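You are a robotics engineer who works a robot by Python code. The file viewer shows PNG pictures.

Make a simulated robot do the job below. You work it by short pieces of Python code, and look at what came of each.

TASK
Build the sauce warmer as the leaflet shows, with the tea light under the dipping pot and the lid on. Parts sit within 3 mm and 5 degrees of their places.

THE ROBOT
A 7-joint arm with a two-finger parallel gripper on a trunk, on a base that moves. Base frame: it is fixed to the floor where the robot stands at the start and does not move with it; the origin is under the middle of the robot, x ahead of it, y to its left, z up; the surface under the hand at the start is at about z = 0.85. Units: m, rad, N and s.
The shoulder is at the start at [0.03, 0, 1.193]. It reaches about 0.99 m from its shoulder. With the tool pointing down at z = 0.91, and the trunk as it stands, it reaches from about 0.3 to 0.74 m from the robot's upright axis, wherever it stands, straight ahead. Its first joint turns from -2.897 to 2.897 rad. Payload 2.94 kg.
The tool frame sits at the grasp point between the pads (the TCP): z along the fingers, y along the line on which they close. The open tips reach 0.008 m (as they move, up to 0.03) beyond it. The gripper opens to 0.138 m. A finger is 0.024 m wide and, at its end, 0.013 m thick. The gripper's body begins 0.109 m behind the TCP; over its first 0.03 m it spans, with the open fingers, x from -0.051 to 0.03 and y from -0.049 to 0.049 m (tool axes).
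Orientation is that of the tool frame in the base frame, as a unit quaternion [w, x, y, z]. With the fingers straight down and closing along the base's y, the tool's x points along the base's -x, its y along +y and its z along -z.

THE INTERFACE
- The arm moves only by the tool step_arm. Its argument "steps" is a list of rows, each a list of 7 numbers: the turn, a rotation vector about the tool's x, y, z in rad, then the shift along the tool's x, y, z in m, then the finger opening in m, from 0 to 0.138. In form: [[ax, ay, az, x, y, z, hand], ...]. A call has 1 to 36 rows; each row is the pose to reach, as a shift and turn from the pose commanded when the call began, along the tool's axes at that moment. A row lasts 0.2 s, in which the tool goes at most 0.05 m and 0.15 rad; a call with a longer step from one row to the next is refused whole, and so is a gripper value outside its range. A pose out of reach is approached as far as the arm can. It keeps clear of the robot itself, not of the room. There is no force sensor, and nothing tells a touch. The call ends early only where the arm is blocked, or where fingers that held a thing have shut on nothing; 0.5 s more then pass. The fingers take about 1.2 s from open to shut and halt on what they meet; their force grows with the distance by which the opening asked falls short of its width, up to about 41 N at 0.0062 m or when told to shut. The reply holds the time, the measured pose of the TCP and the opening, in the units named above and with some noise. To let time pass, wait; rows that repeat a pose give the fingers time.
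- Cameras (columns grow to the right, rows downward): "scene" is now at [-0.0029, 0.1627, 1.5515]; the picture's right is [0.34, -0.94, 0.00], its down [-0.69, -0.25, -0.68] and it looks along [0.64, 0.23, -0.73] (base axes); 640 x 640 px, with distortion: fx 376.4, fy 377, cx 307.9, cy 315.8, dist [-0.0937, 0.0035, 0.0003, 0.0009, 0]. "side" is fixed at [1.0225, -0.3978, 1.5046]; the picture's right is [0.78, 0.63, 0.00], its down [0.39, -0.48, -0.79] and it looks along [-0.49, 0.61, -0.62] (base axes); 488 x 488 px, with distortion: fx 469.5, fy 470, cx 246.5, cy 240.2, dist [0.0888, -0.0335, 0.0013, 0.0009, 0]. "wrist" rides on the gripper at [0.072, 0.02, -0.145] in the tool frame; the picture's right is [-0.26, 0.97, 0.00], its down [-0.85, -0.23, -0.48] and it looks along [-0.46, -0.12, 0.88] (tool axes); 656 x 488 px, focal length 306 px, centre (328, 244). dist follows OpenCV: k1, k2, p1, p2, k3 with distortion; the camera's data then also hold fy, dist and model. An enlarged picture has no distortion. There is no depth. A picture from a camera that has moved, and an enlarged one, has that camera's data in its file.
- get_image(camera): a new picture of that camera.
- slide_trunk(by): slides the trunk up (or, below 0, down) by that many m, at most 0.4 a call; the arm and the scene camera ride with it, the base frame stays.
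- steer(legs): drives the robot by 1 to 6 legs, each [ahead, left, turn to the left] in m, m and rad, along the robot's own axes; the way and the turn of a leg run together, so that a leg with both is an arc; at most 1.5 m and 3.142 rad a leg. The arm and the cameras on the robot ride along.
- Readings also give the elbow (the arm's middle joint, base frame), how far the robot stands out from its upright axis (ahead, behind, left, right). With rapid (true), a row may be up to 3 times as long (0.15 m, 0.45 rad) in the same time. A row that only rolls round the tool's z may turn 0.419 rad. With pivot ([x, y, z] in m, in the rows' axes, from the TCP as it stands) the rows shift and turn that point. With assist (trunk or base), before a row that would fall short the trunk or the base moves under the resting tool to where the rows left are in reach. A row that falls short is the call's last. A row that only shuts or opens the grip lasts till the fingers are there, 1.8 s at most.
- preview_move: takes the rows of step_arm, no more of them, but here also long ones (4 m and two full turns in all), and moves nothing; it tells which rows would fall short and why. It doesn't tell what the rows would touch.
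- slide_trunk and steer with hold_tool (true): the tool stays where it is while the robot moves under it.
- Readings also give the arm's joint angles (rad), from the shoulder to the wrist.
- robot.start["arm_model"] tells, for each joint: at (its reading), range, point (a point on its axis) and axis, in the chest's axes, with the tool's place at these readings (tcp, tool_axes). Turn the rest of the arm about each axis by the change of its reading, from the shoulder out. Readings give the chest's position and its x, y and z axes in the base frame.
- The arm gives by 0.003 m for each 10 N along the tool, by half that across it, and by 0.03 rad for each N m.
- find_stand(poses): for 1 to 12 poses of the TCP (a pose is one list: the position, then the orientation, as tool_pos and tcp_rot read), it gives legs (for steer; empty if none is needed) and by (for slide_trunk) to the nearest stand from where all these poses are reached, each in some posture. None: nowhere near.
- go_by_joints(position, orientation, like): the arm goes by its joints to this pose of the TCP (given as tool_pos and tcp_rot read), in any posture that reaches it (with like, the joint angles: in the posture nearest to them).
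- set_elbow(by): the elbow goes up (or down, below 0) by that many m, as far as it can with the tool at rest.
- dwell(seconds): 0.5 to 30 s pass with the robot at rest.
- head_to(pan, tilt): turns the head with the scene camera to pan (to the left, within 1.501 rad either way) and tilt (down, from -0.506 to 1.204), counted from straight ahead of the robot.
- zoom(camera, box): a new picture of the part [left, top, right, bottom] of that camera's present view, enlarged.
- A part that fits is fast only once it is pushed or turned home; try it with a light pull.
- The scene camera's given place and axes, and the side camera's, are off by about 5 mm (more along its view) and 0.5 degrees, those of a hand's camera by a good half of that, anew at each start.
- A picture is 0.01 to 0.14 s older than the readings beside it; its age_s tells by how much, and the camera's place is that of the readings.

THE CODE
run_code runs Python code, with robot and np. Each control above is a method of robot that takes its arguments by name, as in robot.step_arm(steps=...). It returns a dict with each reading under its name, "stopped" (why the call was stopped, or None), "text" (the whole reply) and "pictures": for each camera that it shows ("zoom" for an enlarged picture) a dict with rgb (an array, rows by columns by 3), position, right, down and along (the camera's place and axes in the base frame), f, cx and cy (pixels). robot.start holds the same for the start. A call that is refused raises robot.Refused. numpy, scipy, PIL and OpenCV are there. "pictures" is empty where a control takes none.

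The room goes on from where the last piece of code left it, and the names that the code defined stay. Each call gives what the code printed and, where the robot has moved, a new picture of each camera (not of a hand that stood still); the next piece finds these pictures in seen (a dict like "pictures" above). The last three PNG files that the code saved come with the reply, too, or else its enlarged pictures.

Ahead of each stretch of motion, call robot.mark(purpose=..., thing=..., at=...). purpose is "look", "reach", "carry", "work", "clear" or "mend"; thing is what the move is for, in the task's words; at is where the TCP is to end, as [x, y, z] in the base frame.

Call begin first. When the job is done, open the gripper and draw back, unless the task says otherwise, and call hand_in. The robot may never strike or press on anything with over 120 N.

Request:
begin()

```text
The code runs in /workdir/runs/start0.
time_s: 0.0
tool_pos: [0.3918, -0.0664, 1.1929]
tcp_rot: [0.0, 0.0, 1.0, 0.0]
opening: 0.1379
joint angles: [-0.63, -0.023, -0.799, 1.939, -0.017, 1.22, -0.162]
elbow: [0.0576, -0.0114, 1.5544]
trunk travel left (down, up): [-0.413, 0.04]
robot x, y, heading: [-0.0027, -0.0015, -0.002]
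stands out: [0.444, 0.283, 0.283, 0.283]
chest position: [0.0006, -0.0013, 1.1924]
chest axes: [[1.0, 0.0, 0.0], [0.0, 1.0, 0.0], [0.0, 0.0, 1.0]]
head pan, tilt: [0.346, 0.822]
at 0 s; pictures: scene, wrist, side
```

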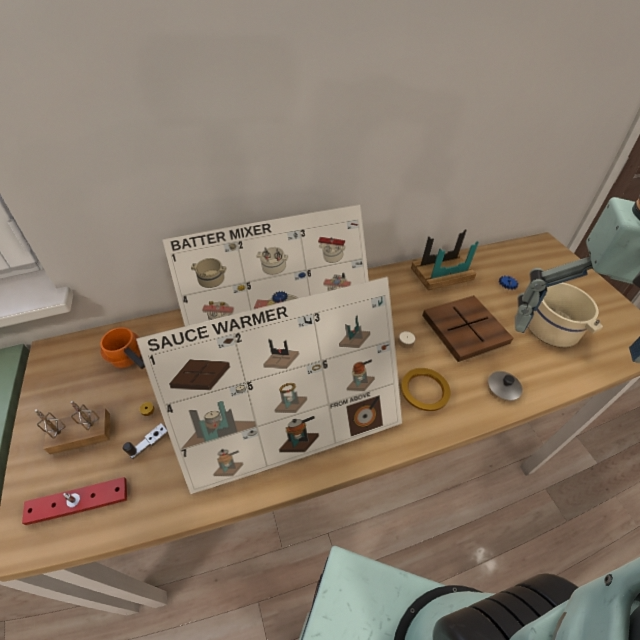

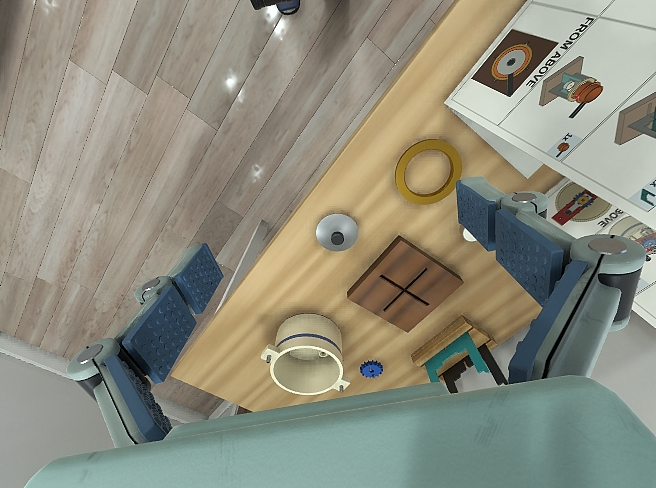

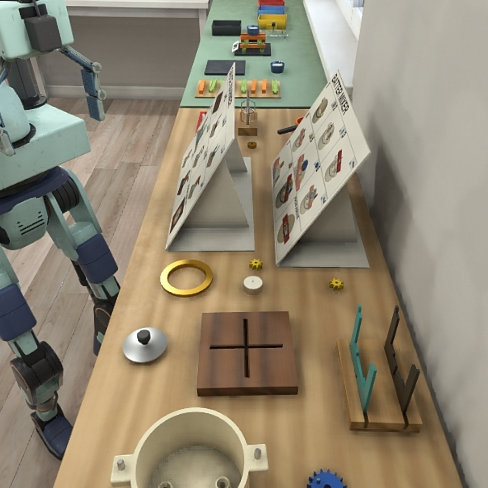

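```python
print(robot.start.keys())
print(robot.start['text'])
print(robot.start['arm_model'])
from PIL import Image
def save(p,name):
    Image.fromarray(p['rgb']).save(name)
r=robot.zoom(camera='scene',box=[130,260,410,500])
z=r['pictures']['zoom']; print({k:v for k,v in z.items() if k!='rgb'}, z['rgb'].shape)
save(z,'leaf.png')
r=robot.zoom(camera='scene',box=[140,310,280,420]); save(r['pictures']['zoom'],'leaf1.png')
r=robot.zoom(camera='scene',box=[270,280,400,390]); save(r['pictures']['zoom'],'leaf2.png')
```

```text
dict_keys(['stopped', 'text', 'time_s', 'tool_pos', 'tcp_rot', 'opening', 'joint angles', 'elbow', 'trunk travel left (down, up)', 'robot x, y, heading', 'stands out', 'chest position', 'chest axes', 'head pan, tilt', 'pictures', 'arm_model'])
time_s: 0.0
tool_pos: [0.3918, -0.0664, 1.1929]
tcp_rot: [0.0, 0.0, 1.0, 0.0]
opening: 0.1379
joint angles: [-0.63, -0.023, -0.799, 1.939, -0.017, 1.22, -0.162]
elbow: [0.0576, -0.0114, 1.5544]
trunk travel left (down, up): [-0.413, 0.04]
robot x, y, heading: [-0.0027, -0.0015, -0.002]
stands out: [0.444, 0.283, 0.283, 0.283]
chest position: [0.0006, -0.0013, 1.1924]
chest axes: [[1.0, 0.0, 0.0], [0.0, 1.0, 0.0], [0.0, 0.0, 1.0]]
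head pan, tilt: [0.346, 0.822]
{'at': [-0.63006, -0.02339, -0.79919, 1.93906, -0.0178, 1.21911, -0.16301], 'range': [[-2.86234, 2.86234], [-1.46608, 2.05949], [-2.56563, 2.56563], [0.03491, 2.56563], [-2.86234, 2.86234], [-2.00713, 2.00713], [-3.00197, 3.00197]], 'point': [[0.03, 0.0, -0.14], [0.03, 0.0, 0.0], [0.028, -0.0015, 0.108], [0.0569, -0.0107, 0.3605], [0.1722, -0.0303, 0.354], [0.3926, -0.0665, 0.2719], [0.3926, -0.0665, 0.2019]], 'axis': [[0.0, 0.0, -1.0], [-0.5892, 0.808, 0.0], [-0.0189, -0.0138, 0.9997], [0.1682, 0.9856, 0.0168], [0.9263, -0.1522, -0.3446], [0.1622, 0.9868, 0.0001], [-0.0002, 0.0001, -1.0]], 'slides': [False, False, False, False, False, False, False], 'tcp': [0.3926, -0.0665, -0.0001], 'tool_axes': [[-1.0, 0.0, 0.0002], [0.0, 1.0, 0.0001], [-0.0002, 0.0001, -1.0]]}
{'position': array([-0.0029,  0.1627,  1.5515]), 'right': array([ 0.3382, -0.9411,  0.    ]), 'down': array([-0.6892, -0.2477, -0.6809]), 'along': array([ 0.6408,  0.2303, -0.7324]), 'f': 824.8, 'cx': 409.5, 'cy': 171.0, 'age_s': 0.018} (640, 640, 3)
at 0 s; pictures: leaf.png, leaf1.png, leaf2.png
```

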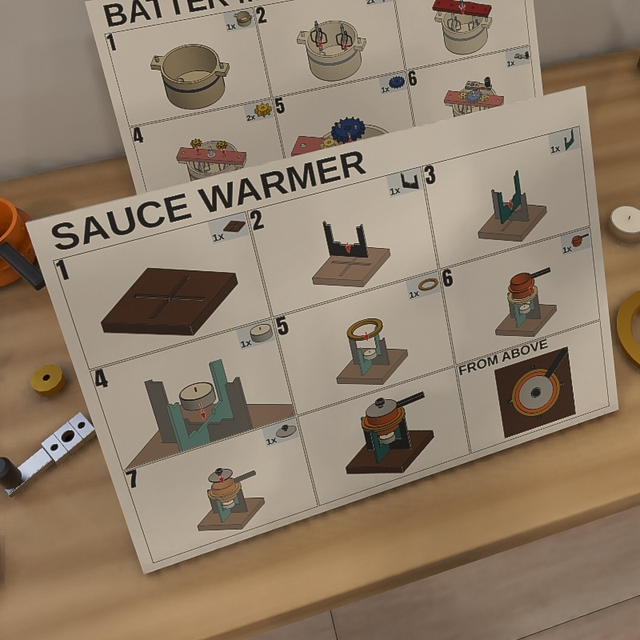

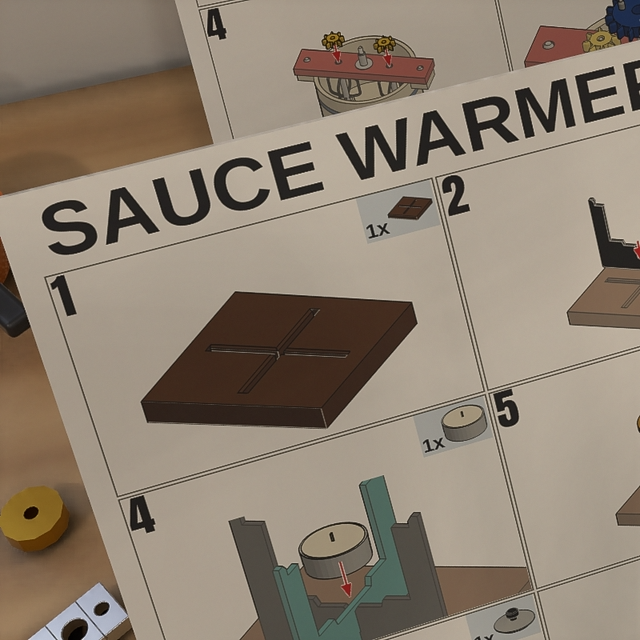

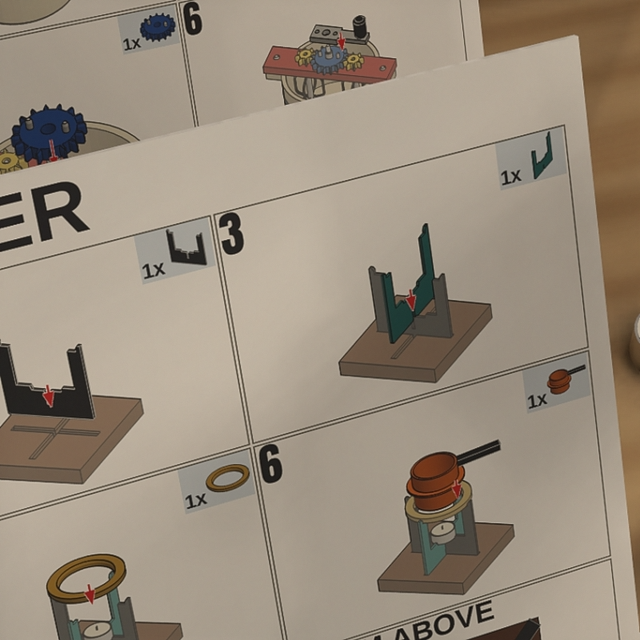

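```python
def zoom(cam,box,name=None):
    r=robot.zoom(camera=cam,box=box); z=r['pictures']['zoom']
    if name: save(z,name)
    return z
zoom('scene',[250,325,315,390],'a.png')
zoom('scene',[325,300,390,365],'b.png')
zoom('scene',[180,390,255,465],'c.png')
```

```text
at 0 s; pictures: a.png, b.png, c.png
```

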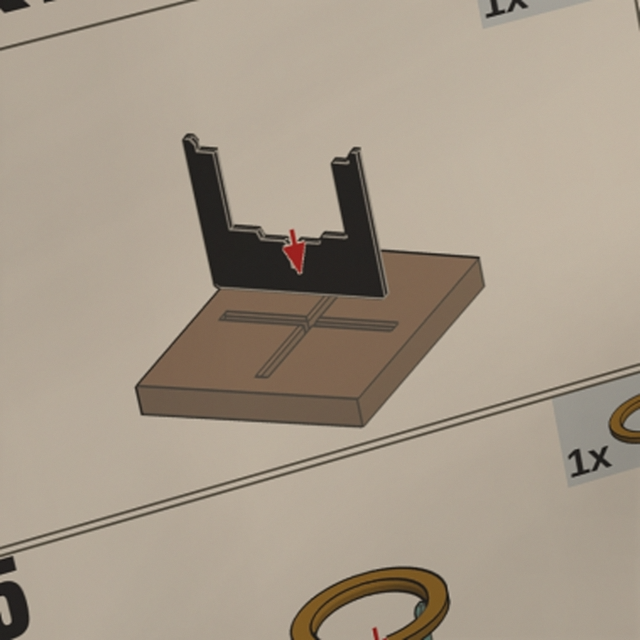

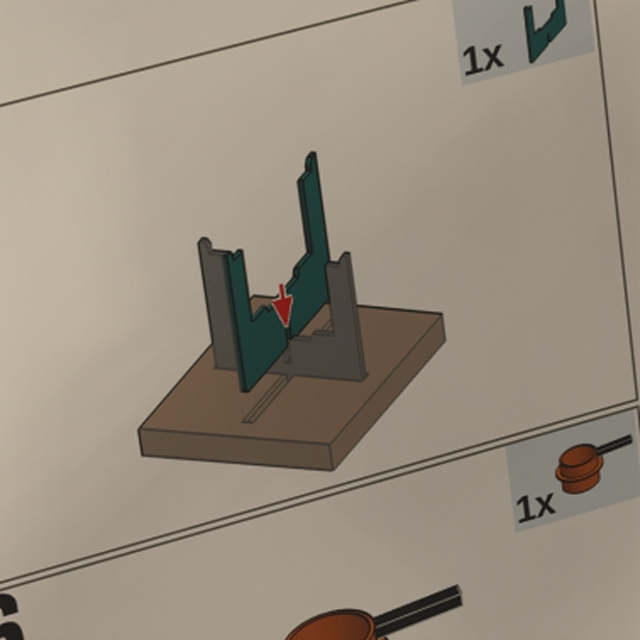

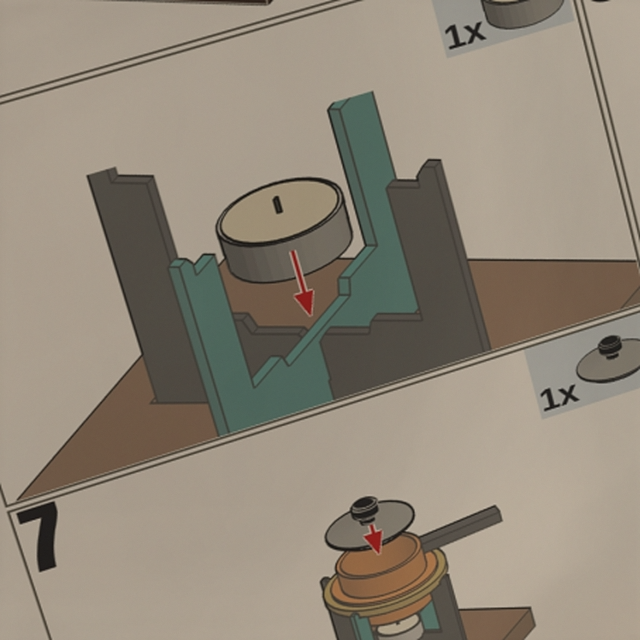

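```python
zoom('scene',[265,405,330,470],'a.png')
zoom('scene',[330,385,395,450],'b.png')
zoom('scene',[195,430,260,495],'c.png')
```

```text
at 0 s; pictures: a.png, b.png, c.png
```

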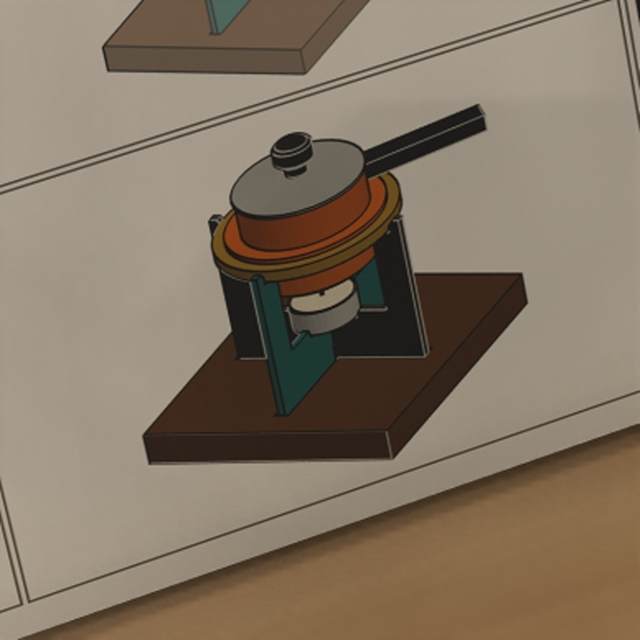

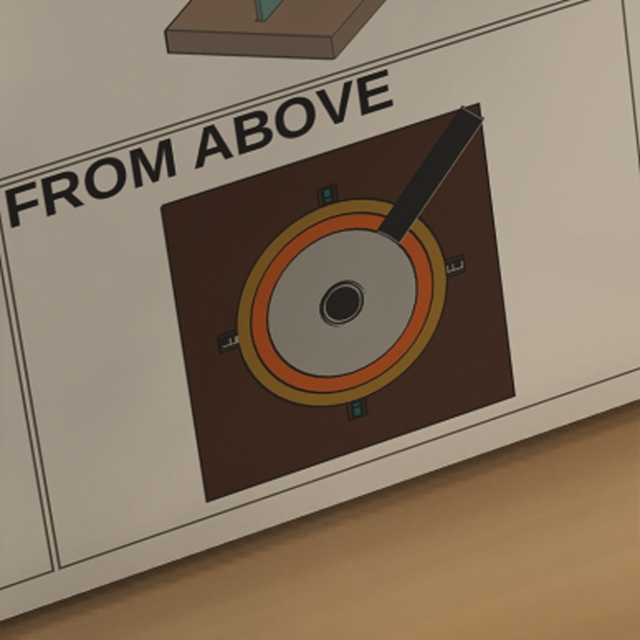

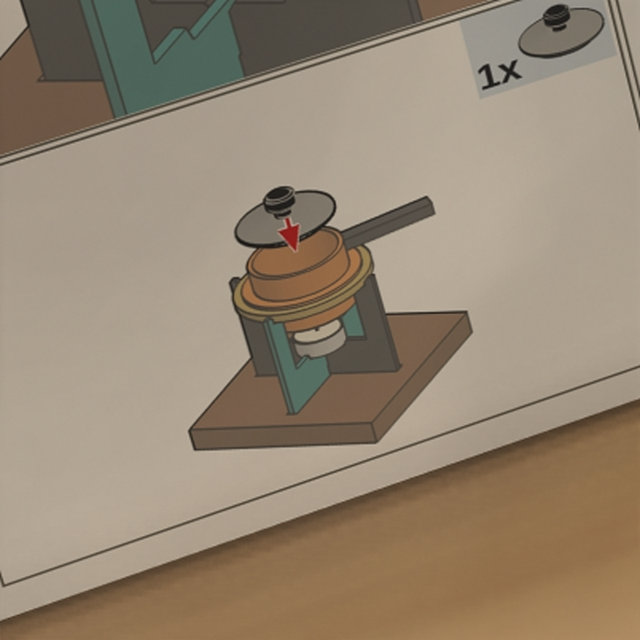

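```python
zoom('scene',[395,210,495,310],'a.png')
zoom('scene',[385,280,535,430],'b.png')
zoom('scene',[80,310,180,410],'c.png')
```

```text
at 0 s; pictures: a.png, b.png, c.png
```

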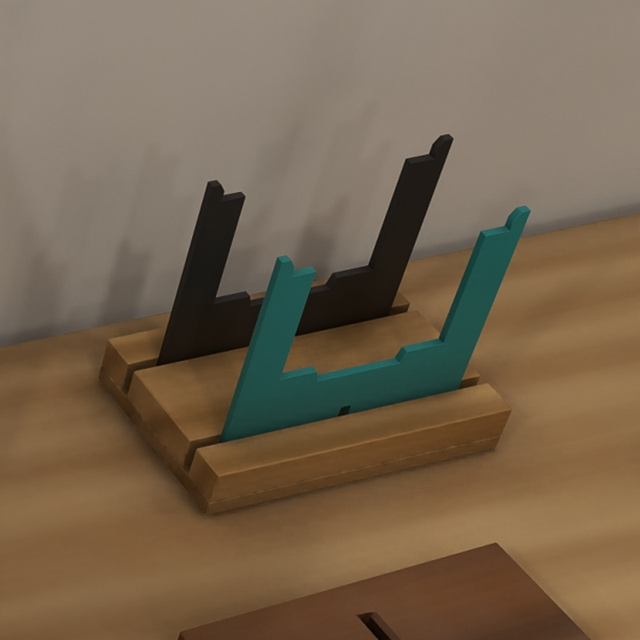

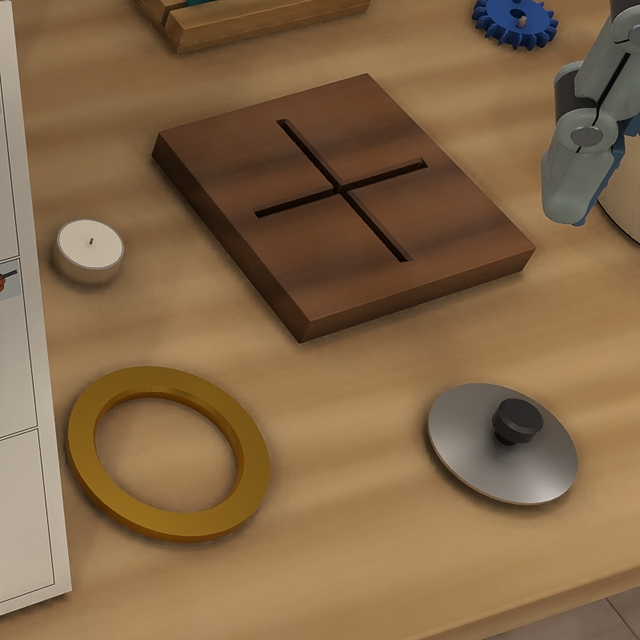

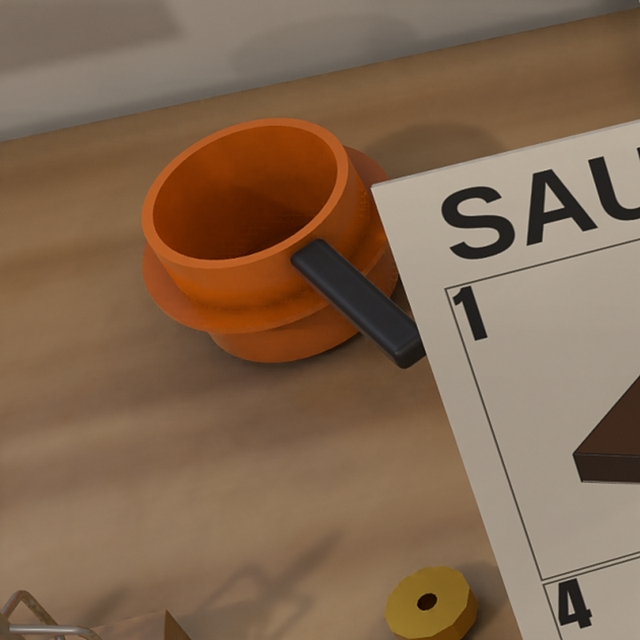

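```python
zoom('side',[310,295,450,435],'a.png')
zoom('side',[110,230,310,430],'b.png')
zoom('side',[230,80,330,180],'c.png')
```

```text
at 0 s; pictures: a.png, b.png, c.png
```

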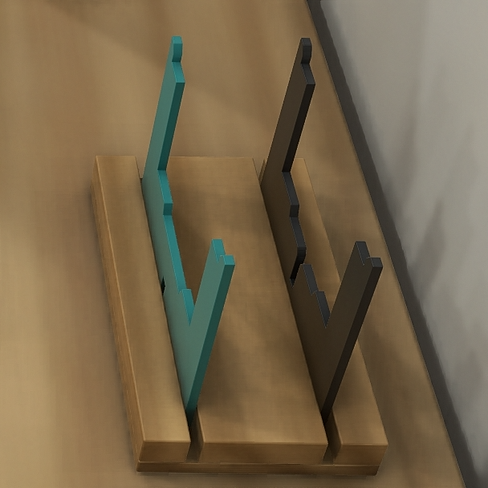

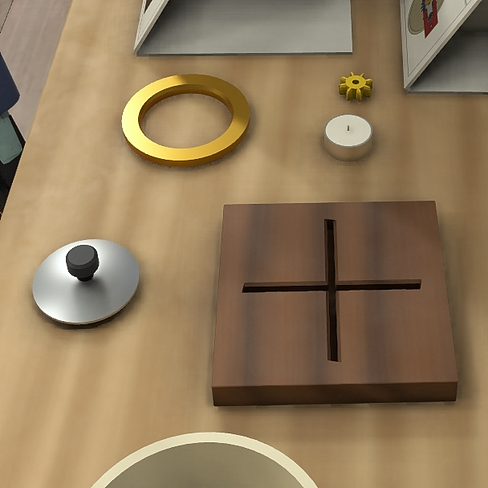

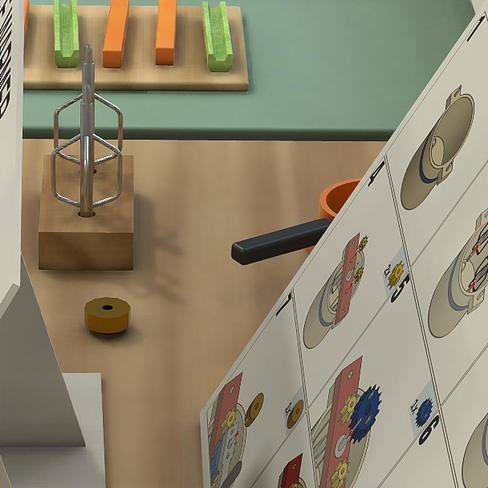

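```python
import cv2
from scipy.spatial.transform import Rotation as Rot
np.set_printoptions(precision=4,suppress=True,linewidth=150)
def ray(p,u,v):
    if 'dist' in p and p.get('dist') is not None:
        K=np.array([[p['f'],0,p['cx']],[0,p.get('fy',p['f']),p['cy']],[0,0,1.]])
        x,y=cv2.undistortPoints(np.array([[[u,v]]],float),K,np.array(p['dist'],float))[0,0]
    else:
        x=(u-p['cx'])/p['f']; y=(v-p['cy'])/p.get('fy',p['f'])
    d=np.array(p['right'])*x+np.array(p['down'])*y+np.array(p['along'])
    return np.array(p['position'],float), d/np.linalg.norm(d)
def onz(p,u,v,z):
    o,d=ray(p,u,v); return o+d*(z-o[2])/d[2]
def proj(p,X):
    X=np.atleast_2d(X)-np.array(p['position'])
    c=np.stack([X@np.array(p['right']),X@np.array(p['down']),X@np.array(p['along'])],1)
    if 'dist' in p and p.get('dist') is not None:
        K=np.array([[p['f'],0,p['cx']],[0,p.get('fy',p['f']),p['cy']],[0,0,1.]])
        return cv2.projectPoints(c,np.zeros(3),np.zeros(3),K,np.array(p['dist'],float))[0][:,0]
    return np.stack([p['cx']+p['f']*c[:,0]/c[:,2],p['cy']+p.get('fy',p['f'])*c[:,1]/c[:,2]],1)
def tri(obs):
    A=np.zeros((3,3));b=np.zeros(3);rs=[]
    for p,u,v in obs:
        o,d=ray(p,u,v);M=np.eye(3)-np.outer(d,d);A+=M;b+=M@o;rs.append((o,M))
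    X=np.linalg.solve(A,b)
    return X,[round(float(np.linalg.norm(M@(X-o)))*1000,1) for o,M in rs]
S0=robot.start['pictures']
for k,p in S0.items(): print(k,{a:b for a,b in p.items() if a!='rgb'})
Z={}
Z['sc_base']=zoom('scene',[415,280,520,385],'a.png')
Z['si_base']=zoom('side',[190,295,305,410],'b.png')
Z['wr_base']=zoom('wrist',[340,222,470,345],'c.png')
for k,p in Z.items(): print(k,p['rgb'].shape,{a:b for a,b in p.items() if a!='rgb'})
```

```text
scene {'position': array([-0.0029,  0.1627,  1.5515]), 'right': array([ 0.3382, -0.9411,  0.    ]), 'down': array([-0.6892, -0.2477, -0.6809]), 'along': array([ 0.6408,  0.2303, -0.7324]), 'f': 376.4, 'cx': 307.9, 'cy': 315.8, 'fy': 377.0, 'dist': array([-0.0937,  0.0035,  0.0003,  0.0009,  0.    ]), 'model': 'radial', 'age_s': 0.018}
wrist {'position': array([ 0.3198, -0.0464,  1.339 ]), 'right': array([0.2624, 0.965 , 0.0003]), 'down': array([ 0.8485, -0.2309,  0.4762]), 'along': array([ 0.4595, -0.1247, -0.8794]), 'f': 305.7, 'cx': 328.0, 'cy': 244.0, 'age_s': 0.022}
side {'position': array([ 1.0225, -0.3978,  1.5046]), 'right': array([0.7785, 0.6276, 0.    ]), 'down': array([ 0.3879, -0.4812, -0.7861]), 'along': array([-0.4934,  0.612 , -0.618 ]), 'f': 469.5, 'cx': 246.5, 'cy': 240.2, 'fy': 470.0, 'dist': array([ 0.0888, -0.0335,  0.0013,  0.0009,  0.    ]), 'model': 'radial', 'age_s': 0.041}
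sc_base (640, 640, 3) {'position': array([-0.0029,  0.1627,  1.5515]), 'right': array([ 0.3382, -0.9411,  0.    ]), 'down': array([-0.6892, -0.2477, -0.6809]), 'along': array([ 0.6408,  0.2303, -0.7324]), 'f': 2161.1, 'cx': -619.2, 'cy': 221.0, 'age_s': 0.018}
si_base (488, 488, 3) {'position': array([ 1.0225, -0.3978,  1.5046]), 'right': array([0.7785, 0.6276, 0.    ]), 'down': array([ 0.3879, -0.4812, -0.7861]), 'along': array([-0.4934,  0.612 , -0.618 ]), 'f': 1998.9, 'cx': 239.8, 'cy': -229.0, 'age_s': 0.041}
wr_base (488, 656, 3) {'position': array([ 0.3198, -0.0464,  1.339 ]), 'right': array([0.2624, 0.965 , 0.0003]), 'down': array([ 0.8485, -0.2309,  0.4762]), 'along': array([ 0.4595, -0.1247, -0.8794]), 'f': 1212.8, 'cx': 22.5, 'cy': 87.3, 'age_s': 0.022}
at 0 s; pictures: a.png, b.png, c.png
```

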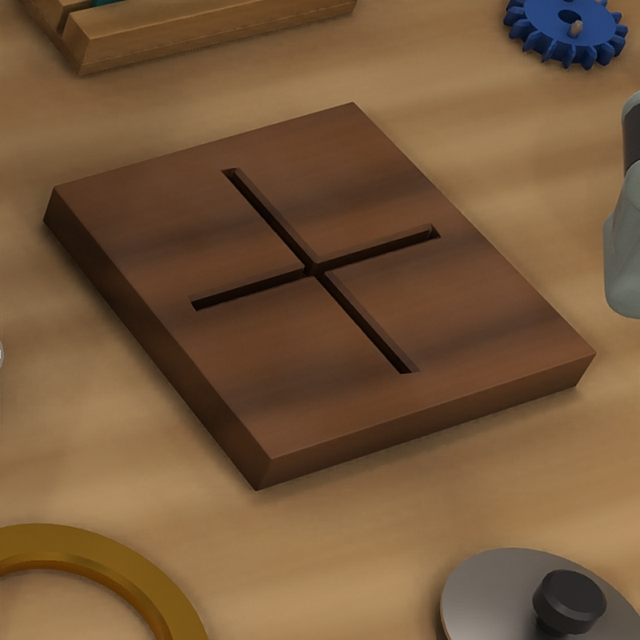

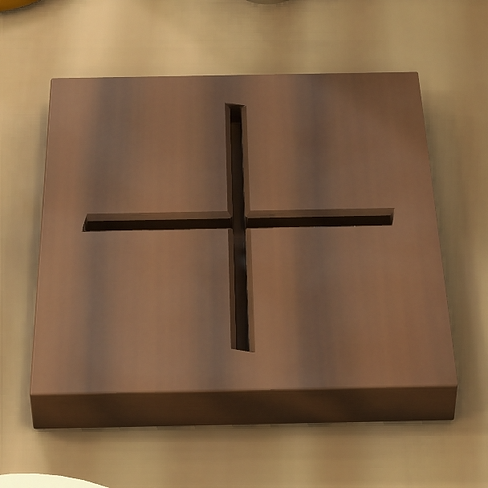

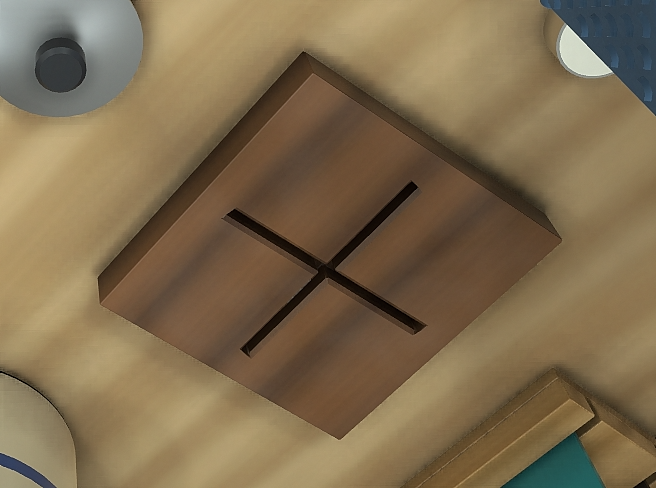

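```python
obs={'A':[('sc_base',271,459),('si_base',51,78),('wr_base',314,73)],
'B':[('sc_base',596,353),('si_base',31,395),('wr_base',101,305)],
'C':[('sc_base',352,102),('si_base',457,386),('wr_base',340,439)],
'D':[('sc_base',54,187),('si_base',418,72),('wr_base',562,239)],
'Ab':[('sc_base',256,490),('wr_base',303,51)],
'Bb':[('sc_base',577,386),('si_base',34,428),('wr_base',98,279)],
}
P={}
for k,o in obs.items():
    X,e=tri([(Z[c],u,v) for c,u,v in o]);P[k]=X;print(k,X,e)
for a,b in ['AB','BC','CD','DA']:
    d=P[b]-P[a];print(a,b,np.linalg.norm(d),np.degrees(np.arctan2(d[1],d[0])))
Z['sc_rack']=zoom('scene',[400,210,500,310],'a.png')
Z['si_rack']=zoom('side',[310,298,450,438],'b.png')
Z['wr_rack']=zoom('wrist',[400,305,520,400],'c.png')
```

```text
A [0.5888 0.01   0.8742] [2.3, 1.1, 1.4]
B [ 0.6895 -0.1092  0.8728] [3.4, 1.8, 2.0]
C [ 0.8086 -0.0091  0.8728] [3.0, 2.4, 1.7]
D [0.7084 0.1097 0.8739] [2.4, 2.4, 1.3]
Ab [0.5842 0.0094 0.8596] [1.1, 1.1]
Bb [ 0.6893 -0.1096  0.8522] [3.7, 2.0, 2.0]
A B 0.15601139930117675 -49.82459483176268
B C 0.15567441203389165 40.04299347281066
C D 0.15540727784424915 130.14556541477404
D A 0.15575824551931536 -140.1782369585212
at 0 s; pictures: a.png, b.png, c.png
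```

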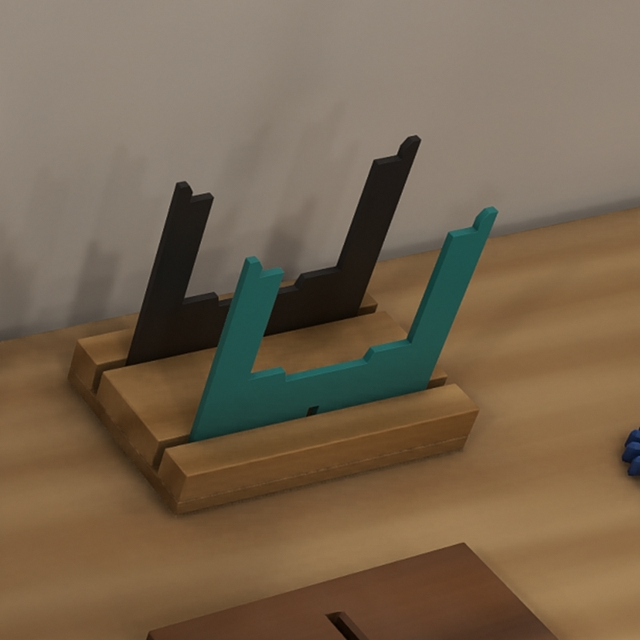

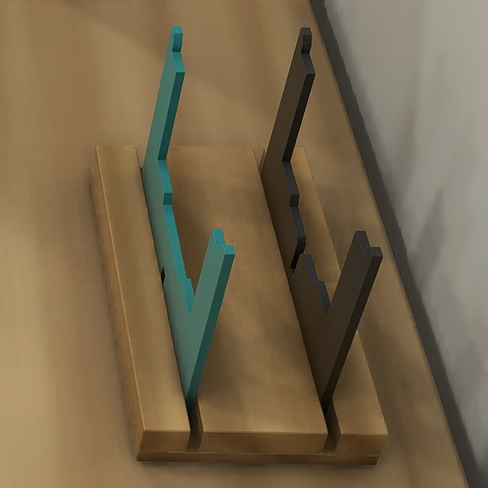

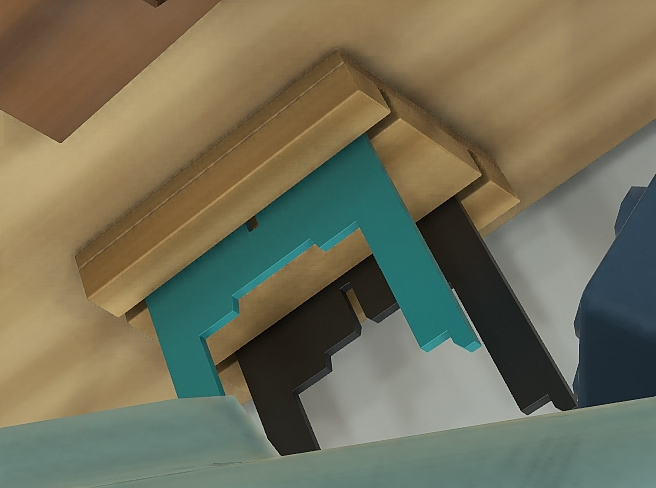

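```python
obs2={'tealL_top':[('sc_rack',252,259),('si_rack',177,29),('wr_rack',475,347)],
'tealR_top':[('sc_rack',492,209),('si_rack',228,251)],
'blkL_top':[('sc_rack',181,184),('si_rack',305,29)],
'blkR_top':[('sc_rack',416,138),('si_rack',376,253)],
'rack_nl':[('sc_rack',185,476),('si_rack',95,146),('wr_rack',346,62)],
'rack_nr':[('sc_rack',479,410),('si_rack',143,431),('wr_rack',88,298)],
'rack_fl':[('sc_rack',77,340),('si_rack',302,148),('wr_rack',521,201)],
'teal_innerL':[('sc_rack',252,376),('wr_rack',357,221)],
'teal_innerR':[('sc_rack',413,346),('wr_rack',200,336)],
}
for k,o in obs2.items():
    X,e=tri([(Z[c],u,v) for c,u,v in o]);P[k]=X;print(k,X,e)
for a,b in [('tealL_top','tealR_top'),('blkL_top','blkR_top'),('rack_nl','rack_nr'),('teal_innerL','teal_innerR'),('tealL_top','blkL_top')]:
    d=P[b]-P[a];print(a,b,np.linalg.norm(d),np.degrees(np.arctan2(d[1],d[0])))
Z['sc_ring']=zoom('scene',[375,318,475,418],'a.png')
Z['si_ring']=zoom('side',[155,225,270,340],'b.png')
Z['wr_ring']=zoom('wrist',[375,130,490,215],'c.png')
```

```text
tealL_top [0.8363 0.1073 0.9735] [2.4, 2.8, 1.7]
tealR_top [0.9081 0.0143 0.9744] [2.6, 2.6]
blkL_top [0.8807 0.1413 0.975 ] [2.4, 2.4]
blkR_top [0.9524 0.0483 0.9745] [3.0, 3.0]
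rack_nl [0.8064 0.1081 0.8711] [5.0, 4.8, 7.6]
rack_nr [ 0.9001 -0.0109  0.8743] [3.5, 2.9, 1.9]
rack_fl [0.887  0.1679 0.8761] [2.5, 2.7, 1.4]
teal_innerL [0.8313 0.0902 0.9169] [1.1, 1.1]
teal_innerR [0.8762 0.0263 0.9182] [0.0, 0.0]
tealL_top tealR_top 0.11753695320443742 -52.36817757539475
blkL_top blkR_top 0.11751644139853293 -52.3577270633293
rack_nl rack_nr 0.15154254242690532 -51.75898770402983
teal_innerL teal_innerR 0.0780322048764243 -54.92911988629167
tealL_top blkL_top 0.05590722185477279 37.46657420186725
at 0 s; pictures: a.png, b.png, c.png
```

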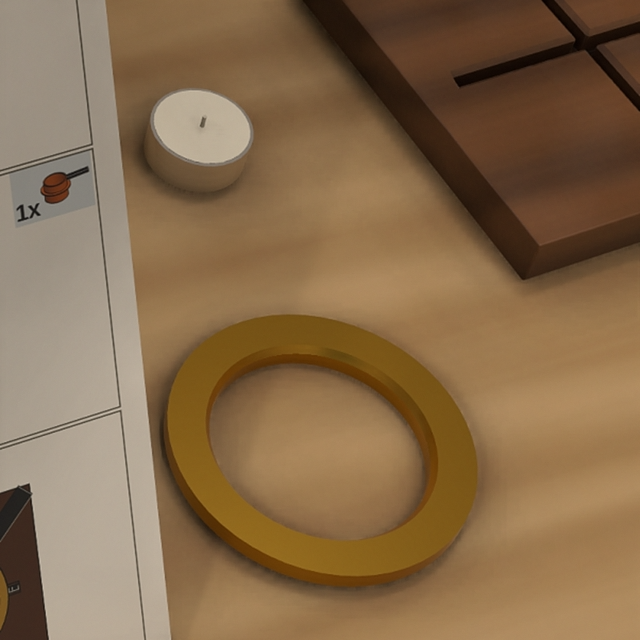

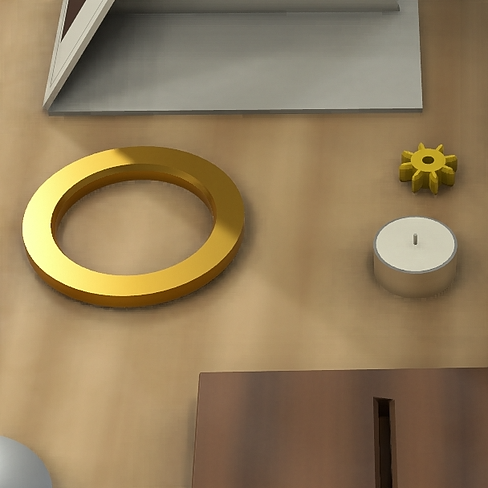

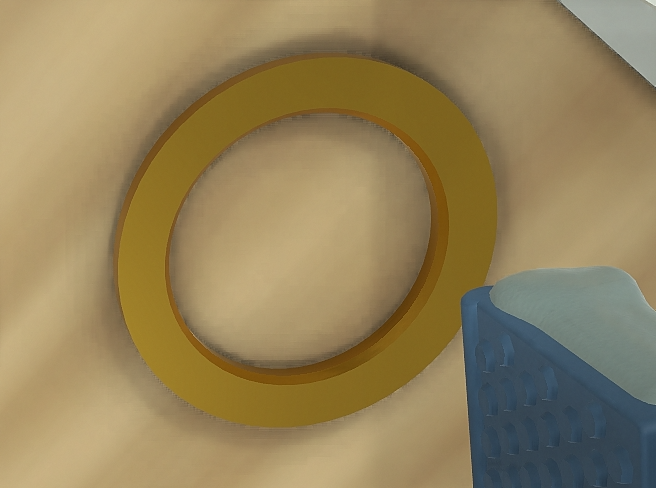

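```python
Z['sc_lid']=zoom('scene',[455,335,555,435],'a.png')
Z['si_lid']=zoom('side',[105,305,185,385],'b.png')
Z['wr_lid']=zoom('wrist',[285,192,392,272],'c.png')
sc,si,wr=S0['scene'],S0['side'],S0['wrist']
for n,(u,v) in {'front1':(0,580),'front2':(320,482),'front3':(630,377),'backR':(548,233),'backL':(30,345)}.items():
    print(n,onz(sc,u,v,0.853))
print('leaf TL',tri([(sc,137,339),(si,234,62)]))
print('leaf TR',tri([(sc,388,278),(si,235,137)]))
print('leaf BR',tri([(sc,401,423),(si,166,247),(wr,445,102)]))
print('leaf BL',onz(sc,191,493,0.855))
print('leaf2 TL',tri([(sc,163,238),(si,338,69)]))
print('leaf2 TR',tri([(sc,360,205),(si,370,151)]))
print('tea',tri([(Z['sc_ring'],202,127),(Z['si_ring'],415,244)]))
print('bowl',tri([(sc,598,324),(si,122,463),(wr,270,358)]))
```

```text
front1 [-0.1343  0.6648  0.853 ]
front2 [0.2274 0.2222 0.853 ]
front3 [ 0.6802 -0.4003  0.853 ]
backR [ 1.2407 -0.2507  0.853 ]
backL [0.2797 1.0031 0.853 ]
leaf TL (array([0.2406, 0.5228, 1.1221]), [0.7, 0.7])
leaf TR (array([0.5093, 0.2007, 1.1205]), [3.8, 3.8])
leaf BR (array([0.3901, 0.1067, 0.8632]), [2.3, 2.2, 1.7])
leaf BL [0.1267 0.4328 0.855 ]
leaf2 TL (array([0.4713, 0.636 , 1.1228]), [0.9, 0.9])
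leaf2 TR (array([0.7263, 0.3047, 1.1208]), [2.5, 2.5])
tea (array([0.6084, 0.1335, 0.8691]), [1.6, 1.6])
bowl (array([ 0.7272, -0.2716,  0.9461]), [7.1, 3.2, 4.2])
at 0 s; pictures: a.png, b.png, c.png
```

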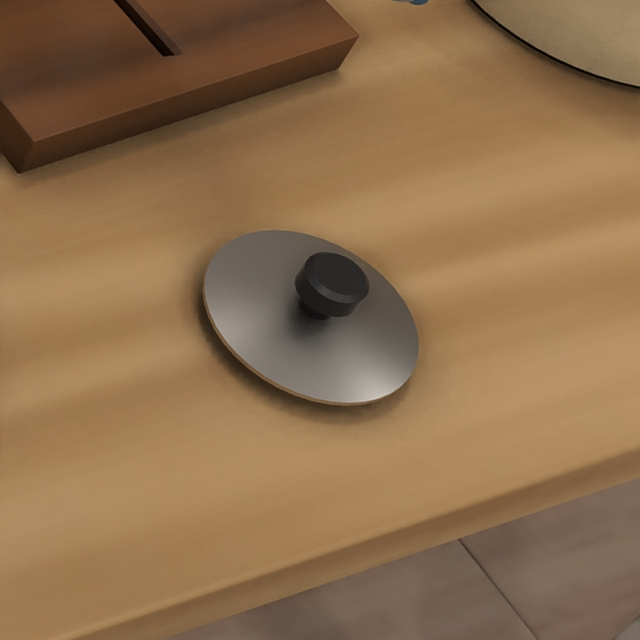

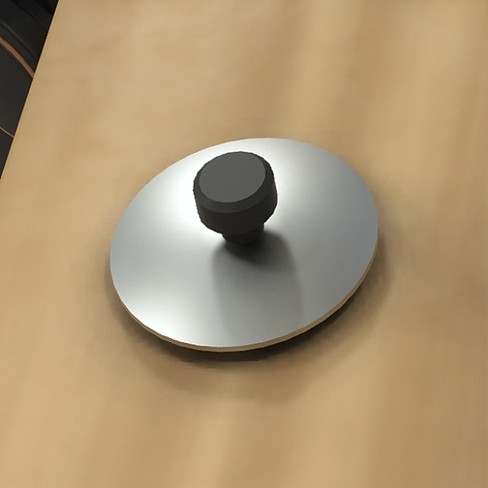

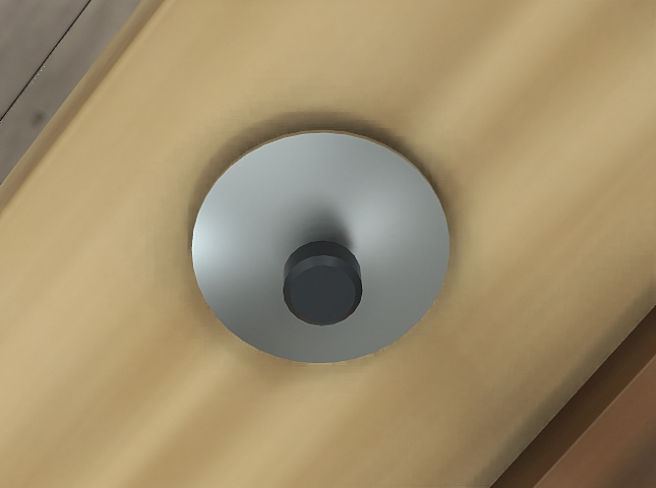

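```python
zoom('side',[0,0,244,244],'a.png')
zoom('side',[0,200,288,488],'b.png')
zoom('scene',[280,400,640,640],'c.png')
def qdown(yaw):
    # tool down; yaw=0 is the start orientation
    R=Rot.from_euler('z',yaw)*Rot.from_quat([0,1,0,0])
    x,y,z,w=R.as_quat();return [w,x,y,z]
a=np.radians
for yaw in (-52.4,127.6):
  poses=[[0.9166,0.0948,0.93]+qdown(a(yaw)),[0.9166,0.0948,1.05]+qdown(a(yaw)),[0.6988,0.0,0.93]+qdown(a(yaw))]
  print(robot.find_stand(poses=poses))
```

```text
{'stopped': None, 'text': 'legs: [[0.375, -0.225, 0.0], [0.0, 0.0, 0.524]]\nby: 0.0', 'legs': [[0.375, -0.225, 0.0], [0.0, 0.0, 0.524]], 'by': 0.0, 'pictures': {}}
{'stopped': None, 'text': 'legs: [[0.375, -0.225, 0.0], [0.0, 0.0, 0.524]]\nby: 0.0', 'legs': [[0.375, -0.225, 0.0], [0.0, 0.0, 0.524]], 'by': 0.0, 'pictures': {}}
at 0 s; pictures: scene, wrist, side, a.png, b.png, c.png
```

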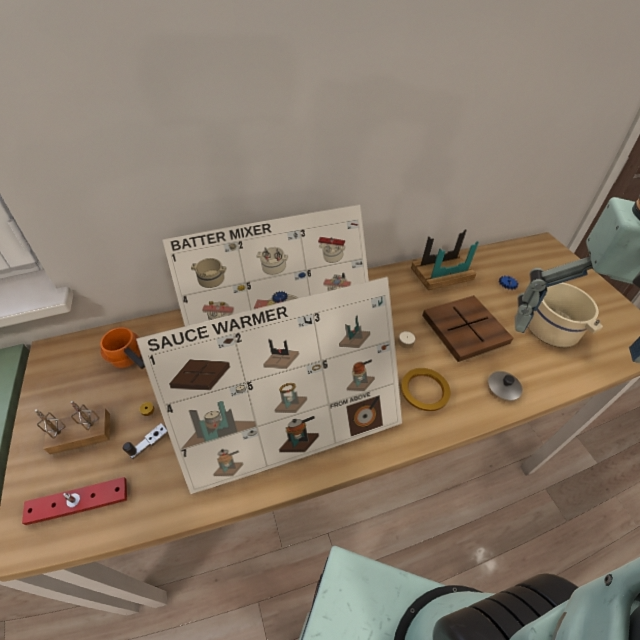

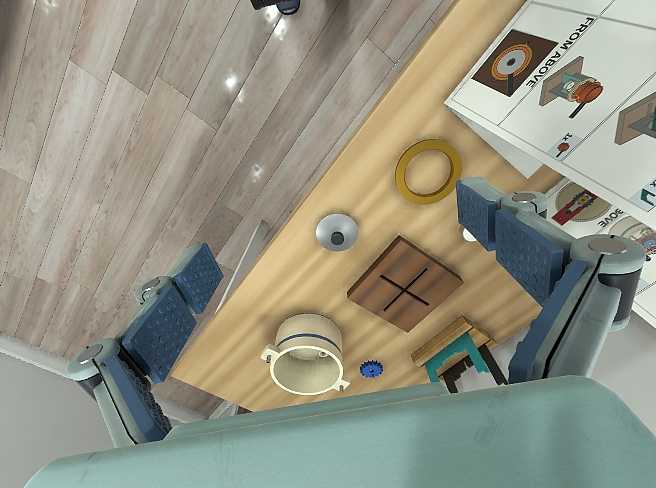

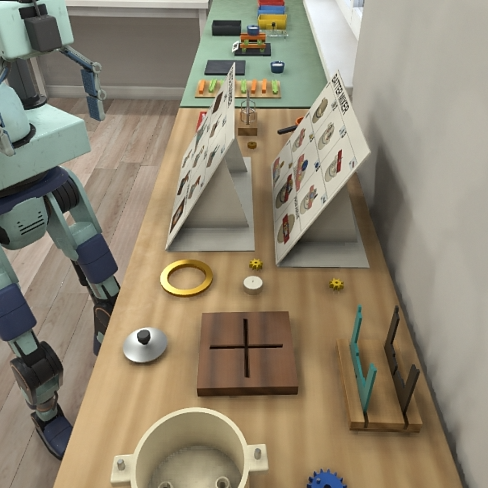

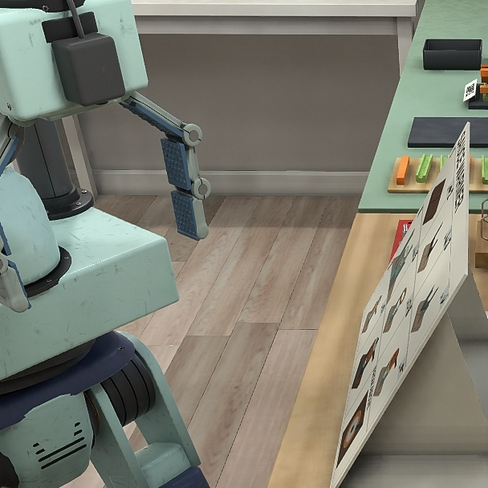

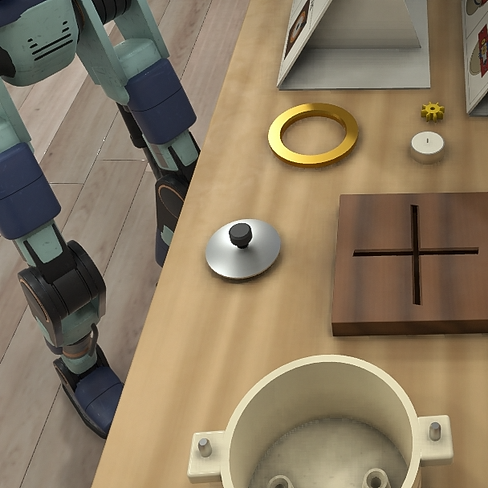

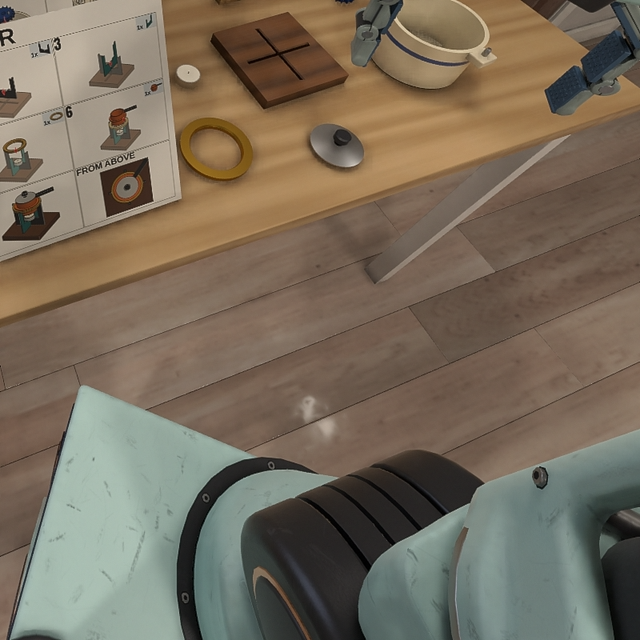

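```python
TH=np.radians(37.5)
U=np.array([np.cos(TH),np.sin(TH),0]);V=np.array([-np.sin(TH),np.cos(TH),0]);EZ=np.array([0,0,1.])
def tb(X): X=np.array(X); return np.array([X@U,X@V,X[2]])
def bt(u,v,z): return u*U+v*V+z*EZ
Z['wr_wall']=zoom('wrist',[0,290,260,484],'a.png')
Z['sc_door']=zoom('scene',[520,180,640,300],'b.png')
Z['sc_win']=zoom('scene',[0,230,120,350],'c.png')
print('leg',tb(onz(sc,530,473,0)), 'legL',tb(onz(sc,165,600,0)))
```

```text
leg [ 0.3262 -0.9242  0.    ] legL [0.3438 0.5726 0.    ]
at 0 s; pictures: a.png, b.png, c.png
```

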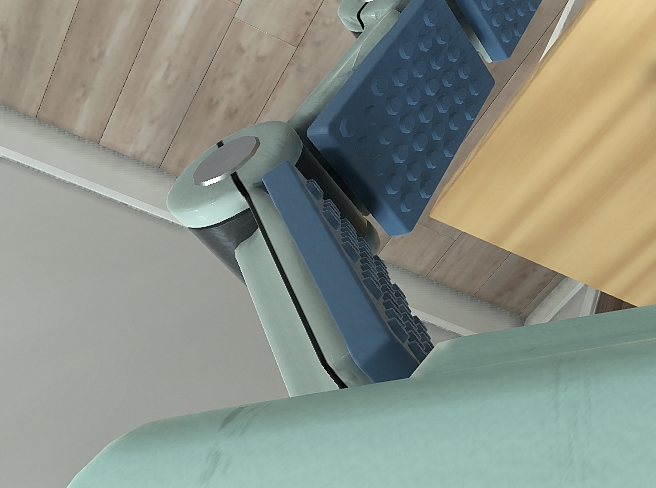

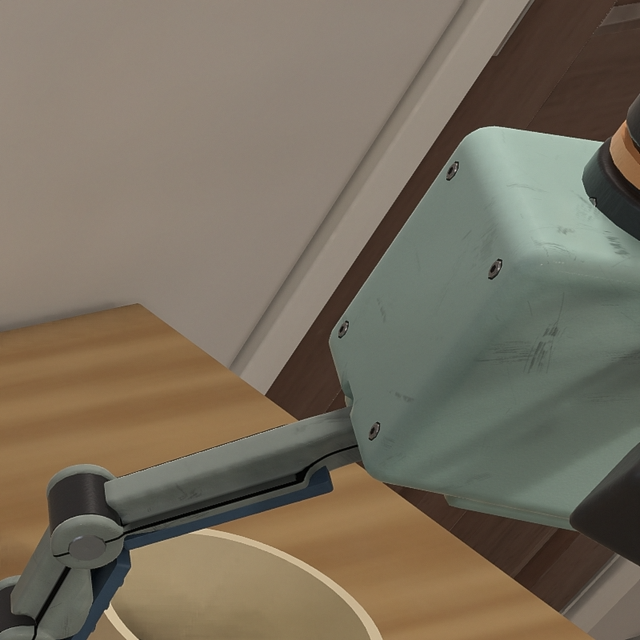

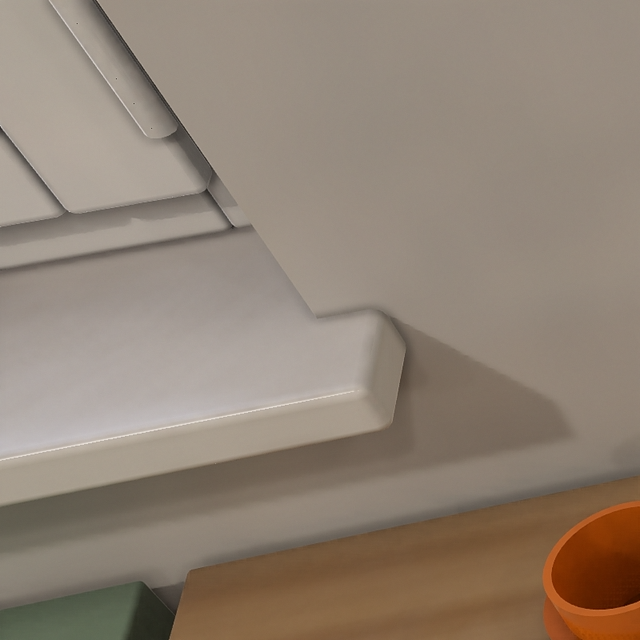

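```python
print('corner',tb(onz(Z['wr_wall'],527,320,0)))
Z['si_win']=zoom('side',[290,0,410,120],'a.png')
Z['si_grip']=zoom('side',[0,0,160,160],'b.png')
Z['si_body']=zoom('side',[0,100,200,300],'c.png')
print(tb(onz(Z['sc_door'],138,304,0.853)),tb(onz(Z['sc_win'],188,570,0.853)))
for k in ['blkL_top','blkR_top','tealL_top','tealR_top','A','B','C','D']: print(k,tb(P[k]))
```

```text
corner [ 0.8447 -2.4498  0.    ]
[ 0.8346 -0.9558  0.853 ] [0.8432 0.6225 0.853 ]
blkL_top [ 0.7847 -0.424   0.975 ]
blkR_top [ 0.785  -0.5415  0.9745]
tealL_top [ 0.7288 -0.424   0.9735]
tealR_top [ 0.7291 -0.5415  0.9744]
A [ 0.4732 -0.3506  0.8742]
B [ 0.4805 -0.5064  0.8728]
C [ 0.636  -0.4995  0.8728]
D [ 0.6288 -0.3442  0.8739]
at 0 s; pictures: a.png, b.png, c.png
```

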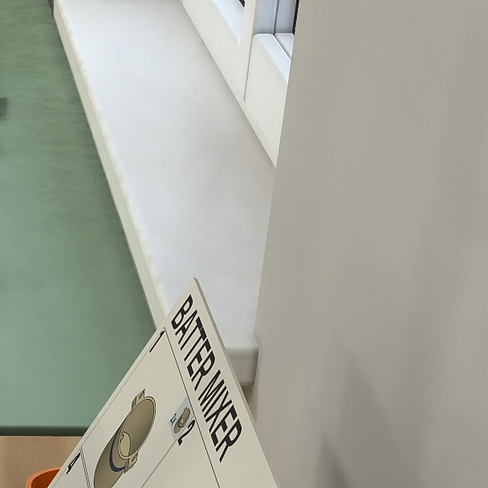

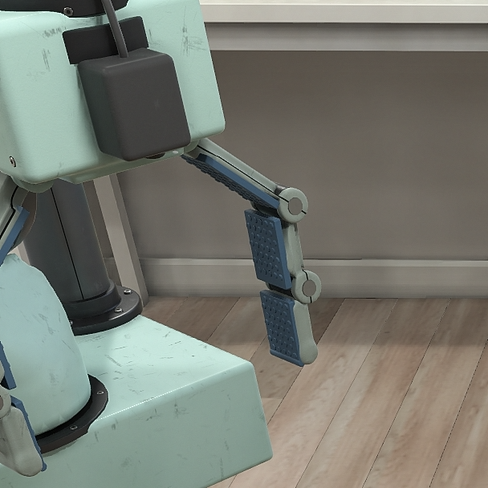

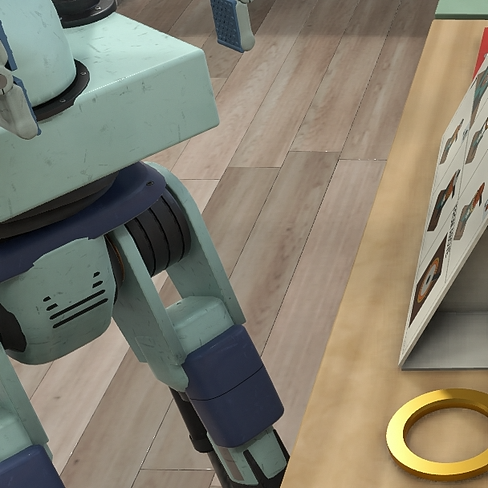

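```python
X,e=tri([(Z['si_win'],255,338),(Z['sc_win'],317,317)]);print('wall',tb(X),e)
X,e=tri([(Z['si_body'],204,48),(sc,332,546)]);print('trunk corner',X,e)
def onplane(p,u,v,n,c):
    o,d=ray(p,u,v);n=np.array(n,float);return o+d*(c-o@n)/(d@n)
print('trunk bottom',onplane(Z['si_body'],218,124,[0,1,0],X[1]))
print('pelvis front',onplane(Z['si_body'],75,290,[0,1,0],0),onplane(Z['si_body'],65,245,[0,1,0],0),onplane(Z['si_body'],80,345,[0,1,0],0))
print('thigh L',onplane(Z['si_body'],168,175,[0,1,0],0.17),onplane(Z['si_body'],235,300,[0,1,0],0.17),onplane(Z['si_body'],280,405,[0,1,0],0.17))
print('finger tip L',tri([(Z['si_grip'],287,361),(wr,463,203)]))
print('finger tip L',tri([(Z['si_grip'],303,366),(wr,459,222)]),tri([(Z['si_grip'],271,353),(wr,458,181)]))

AM=robot.start['arm_model']
def fk(q,full=False):
    # in chest frame
    Rr=np.eye(3);t=np.zeros(3);pts=[]
    for i in range(7):
        p=np.array(AM['point'][i]);ax=np.array(AM['axis'][i]);ax=ax/np.linalg.norm(ax)
        Ri=Rot.from_rotvec(ax*(q[i]-AM['at'][i])).as_matrix()
        pts.append(Rr@p+t)
        t=Rr@(p-Ri@p)+t;Rr=Rr@Ri
    pos=Rr@np.array(AM['tcp'])+t;Rt=Rr@np.array(AM['tool_axes']).T
    return (pos,Rt,pts) if full else (pos,Rt)
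print(fk(AM['at']))
```

```text
wall [0.8571 0.5001 0.985 ] [1.4, 1.4]
trunk corner [0.0938 0.1667 1.052 ] [0.9, 0.9]
trunk bottom [0.0868 0.1667 0.9704]
pelvis front [0.0391 0.     0.8407] [0.0512 0.     0.8988] [0.0051 0.     0.7546]
thigh L [-0.0417  0.17    0.865 ] [0.0343 0.17   0.7298] [0.0784 0.17   0.5951]
finger tip L (array([0.3919, 0.0049, 1.1907]), [1.0, 1.0])
finger tip L (array([0.4034, 0.0042, 1.1903]), [0.9, 0.9]) (array([0.3795, 0.0037, 1.1916]), [0.2, 0.2])
(array([ 0.3926, -0.0665, -0.0001]), array([[-1.    ,  0.    , -0.0002],
       [ 0.    ,  1.    ,  0.0001],
       [ 0.0002,  0.0001, -1.    ]]))
at 0 s; pictures: none, as the robot has not moved
```

```python
Z['sc_pot']=zoom('scene',[80,300,180,400],'a.png')
Z['si_pot']=zoom('side',[250,90,330,170])
for i in range(3):
    r=robot.get_image(camera='wrist')
    print({k:v for k,v in r.items() if k not in('pictures','text')}, r['pictures']['wrist']['position'])
Z['si_slot']=zoom('side',[205,310,290,395],'b.png')
Z['wr_slot']=zoom('wrist',[350,245,459,326],'c.png')
```

```text
{'stopped': None, 'taken': ''} [ 0.3198 -0.0464  1.339 ]
{'stopped': None, 'taken': ''} [ 0.3198 -0.0464  1.339 ]
{'stopped': None, 'taken': ''} [ 0.3198 -0.0464  1.339 ]
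at 0 s; pictures: a.png, b.png, c.png
```

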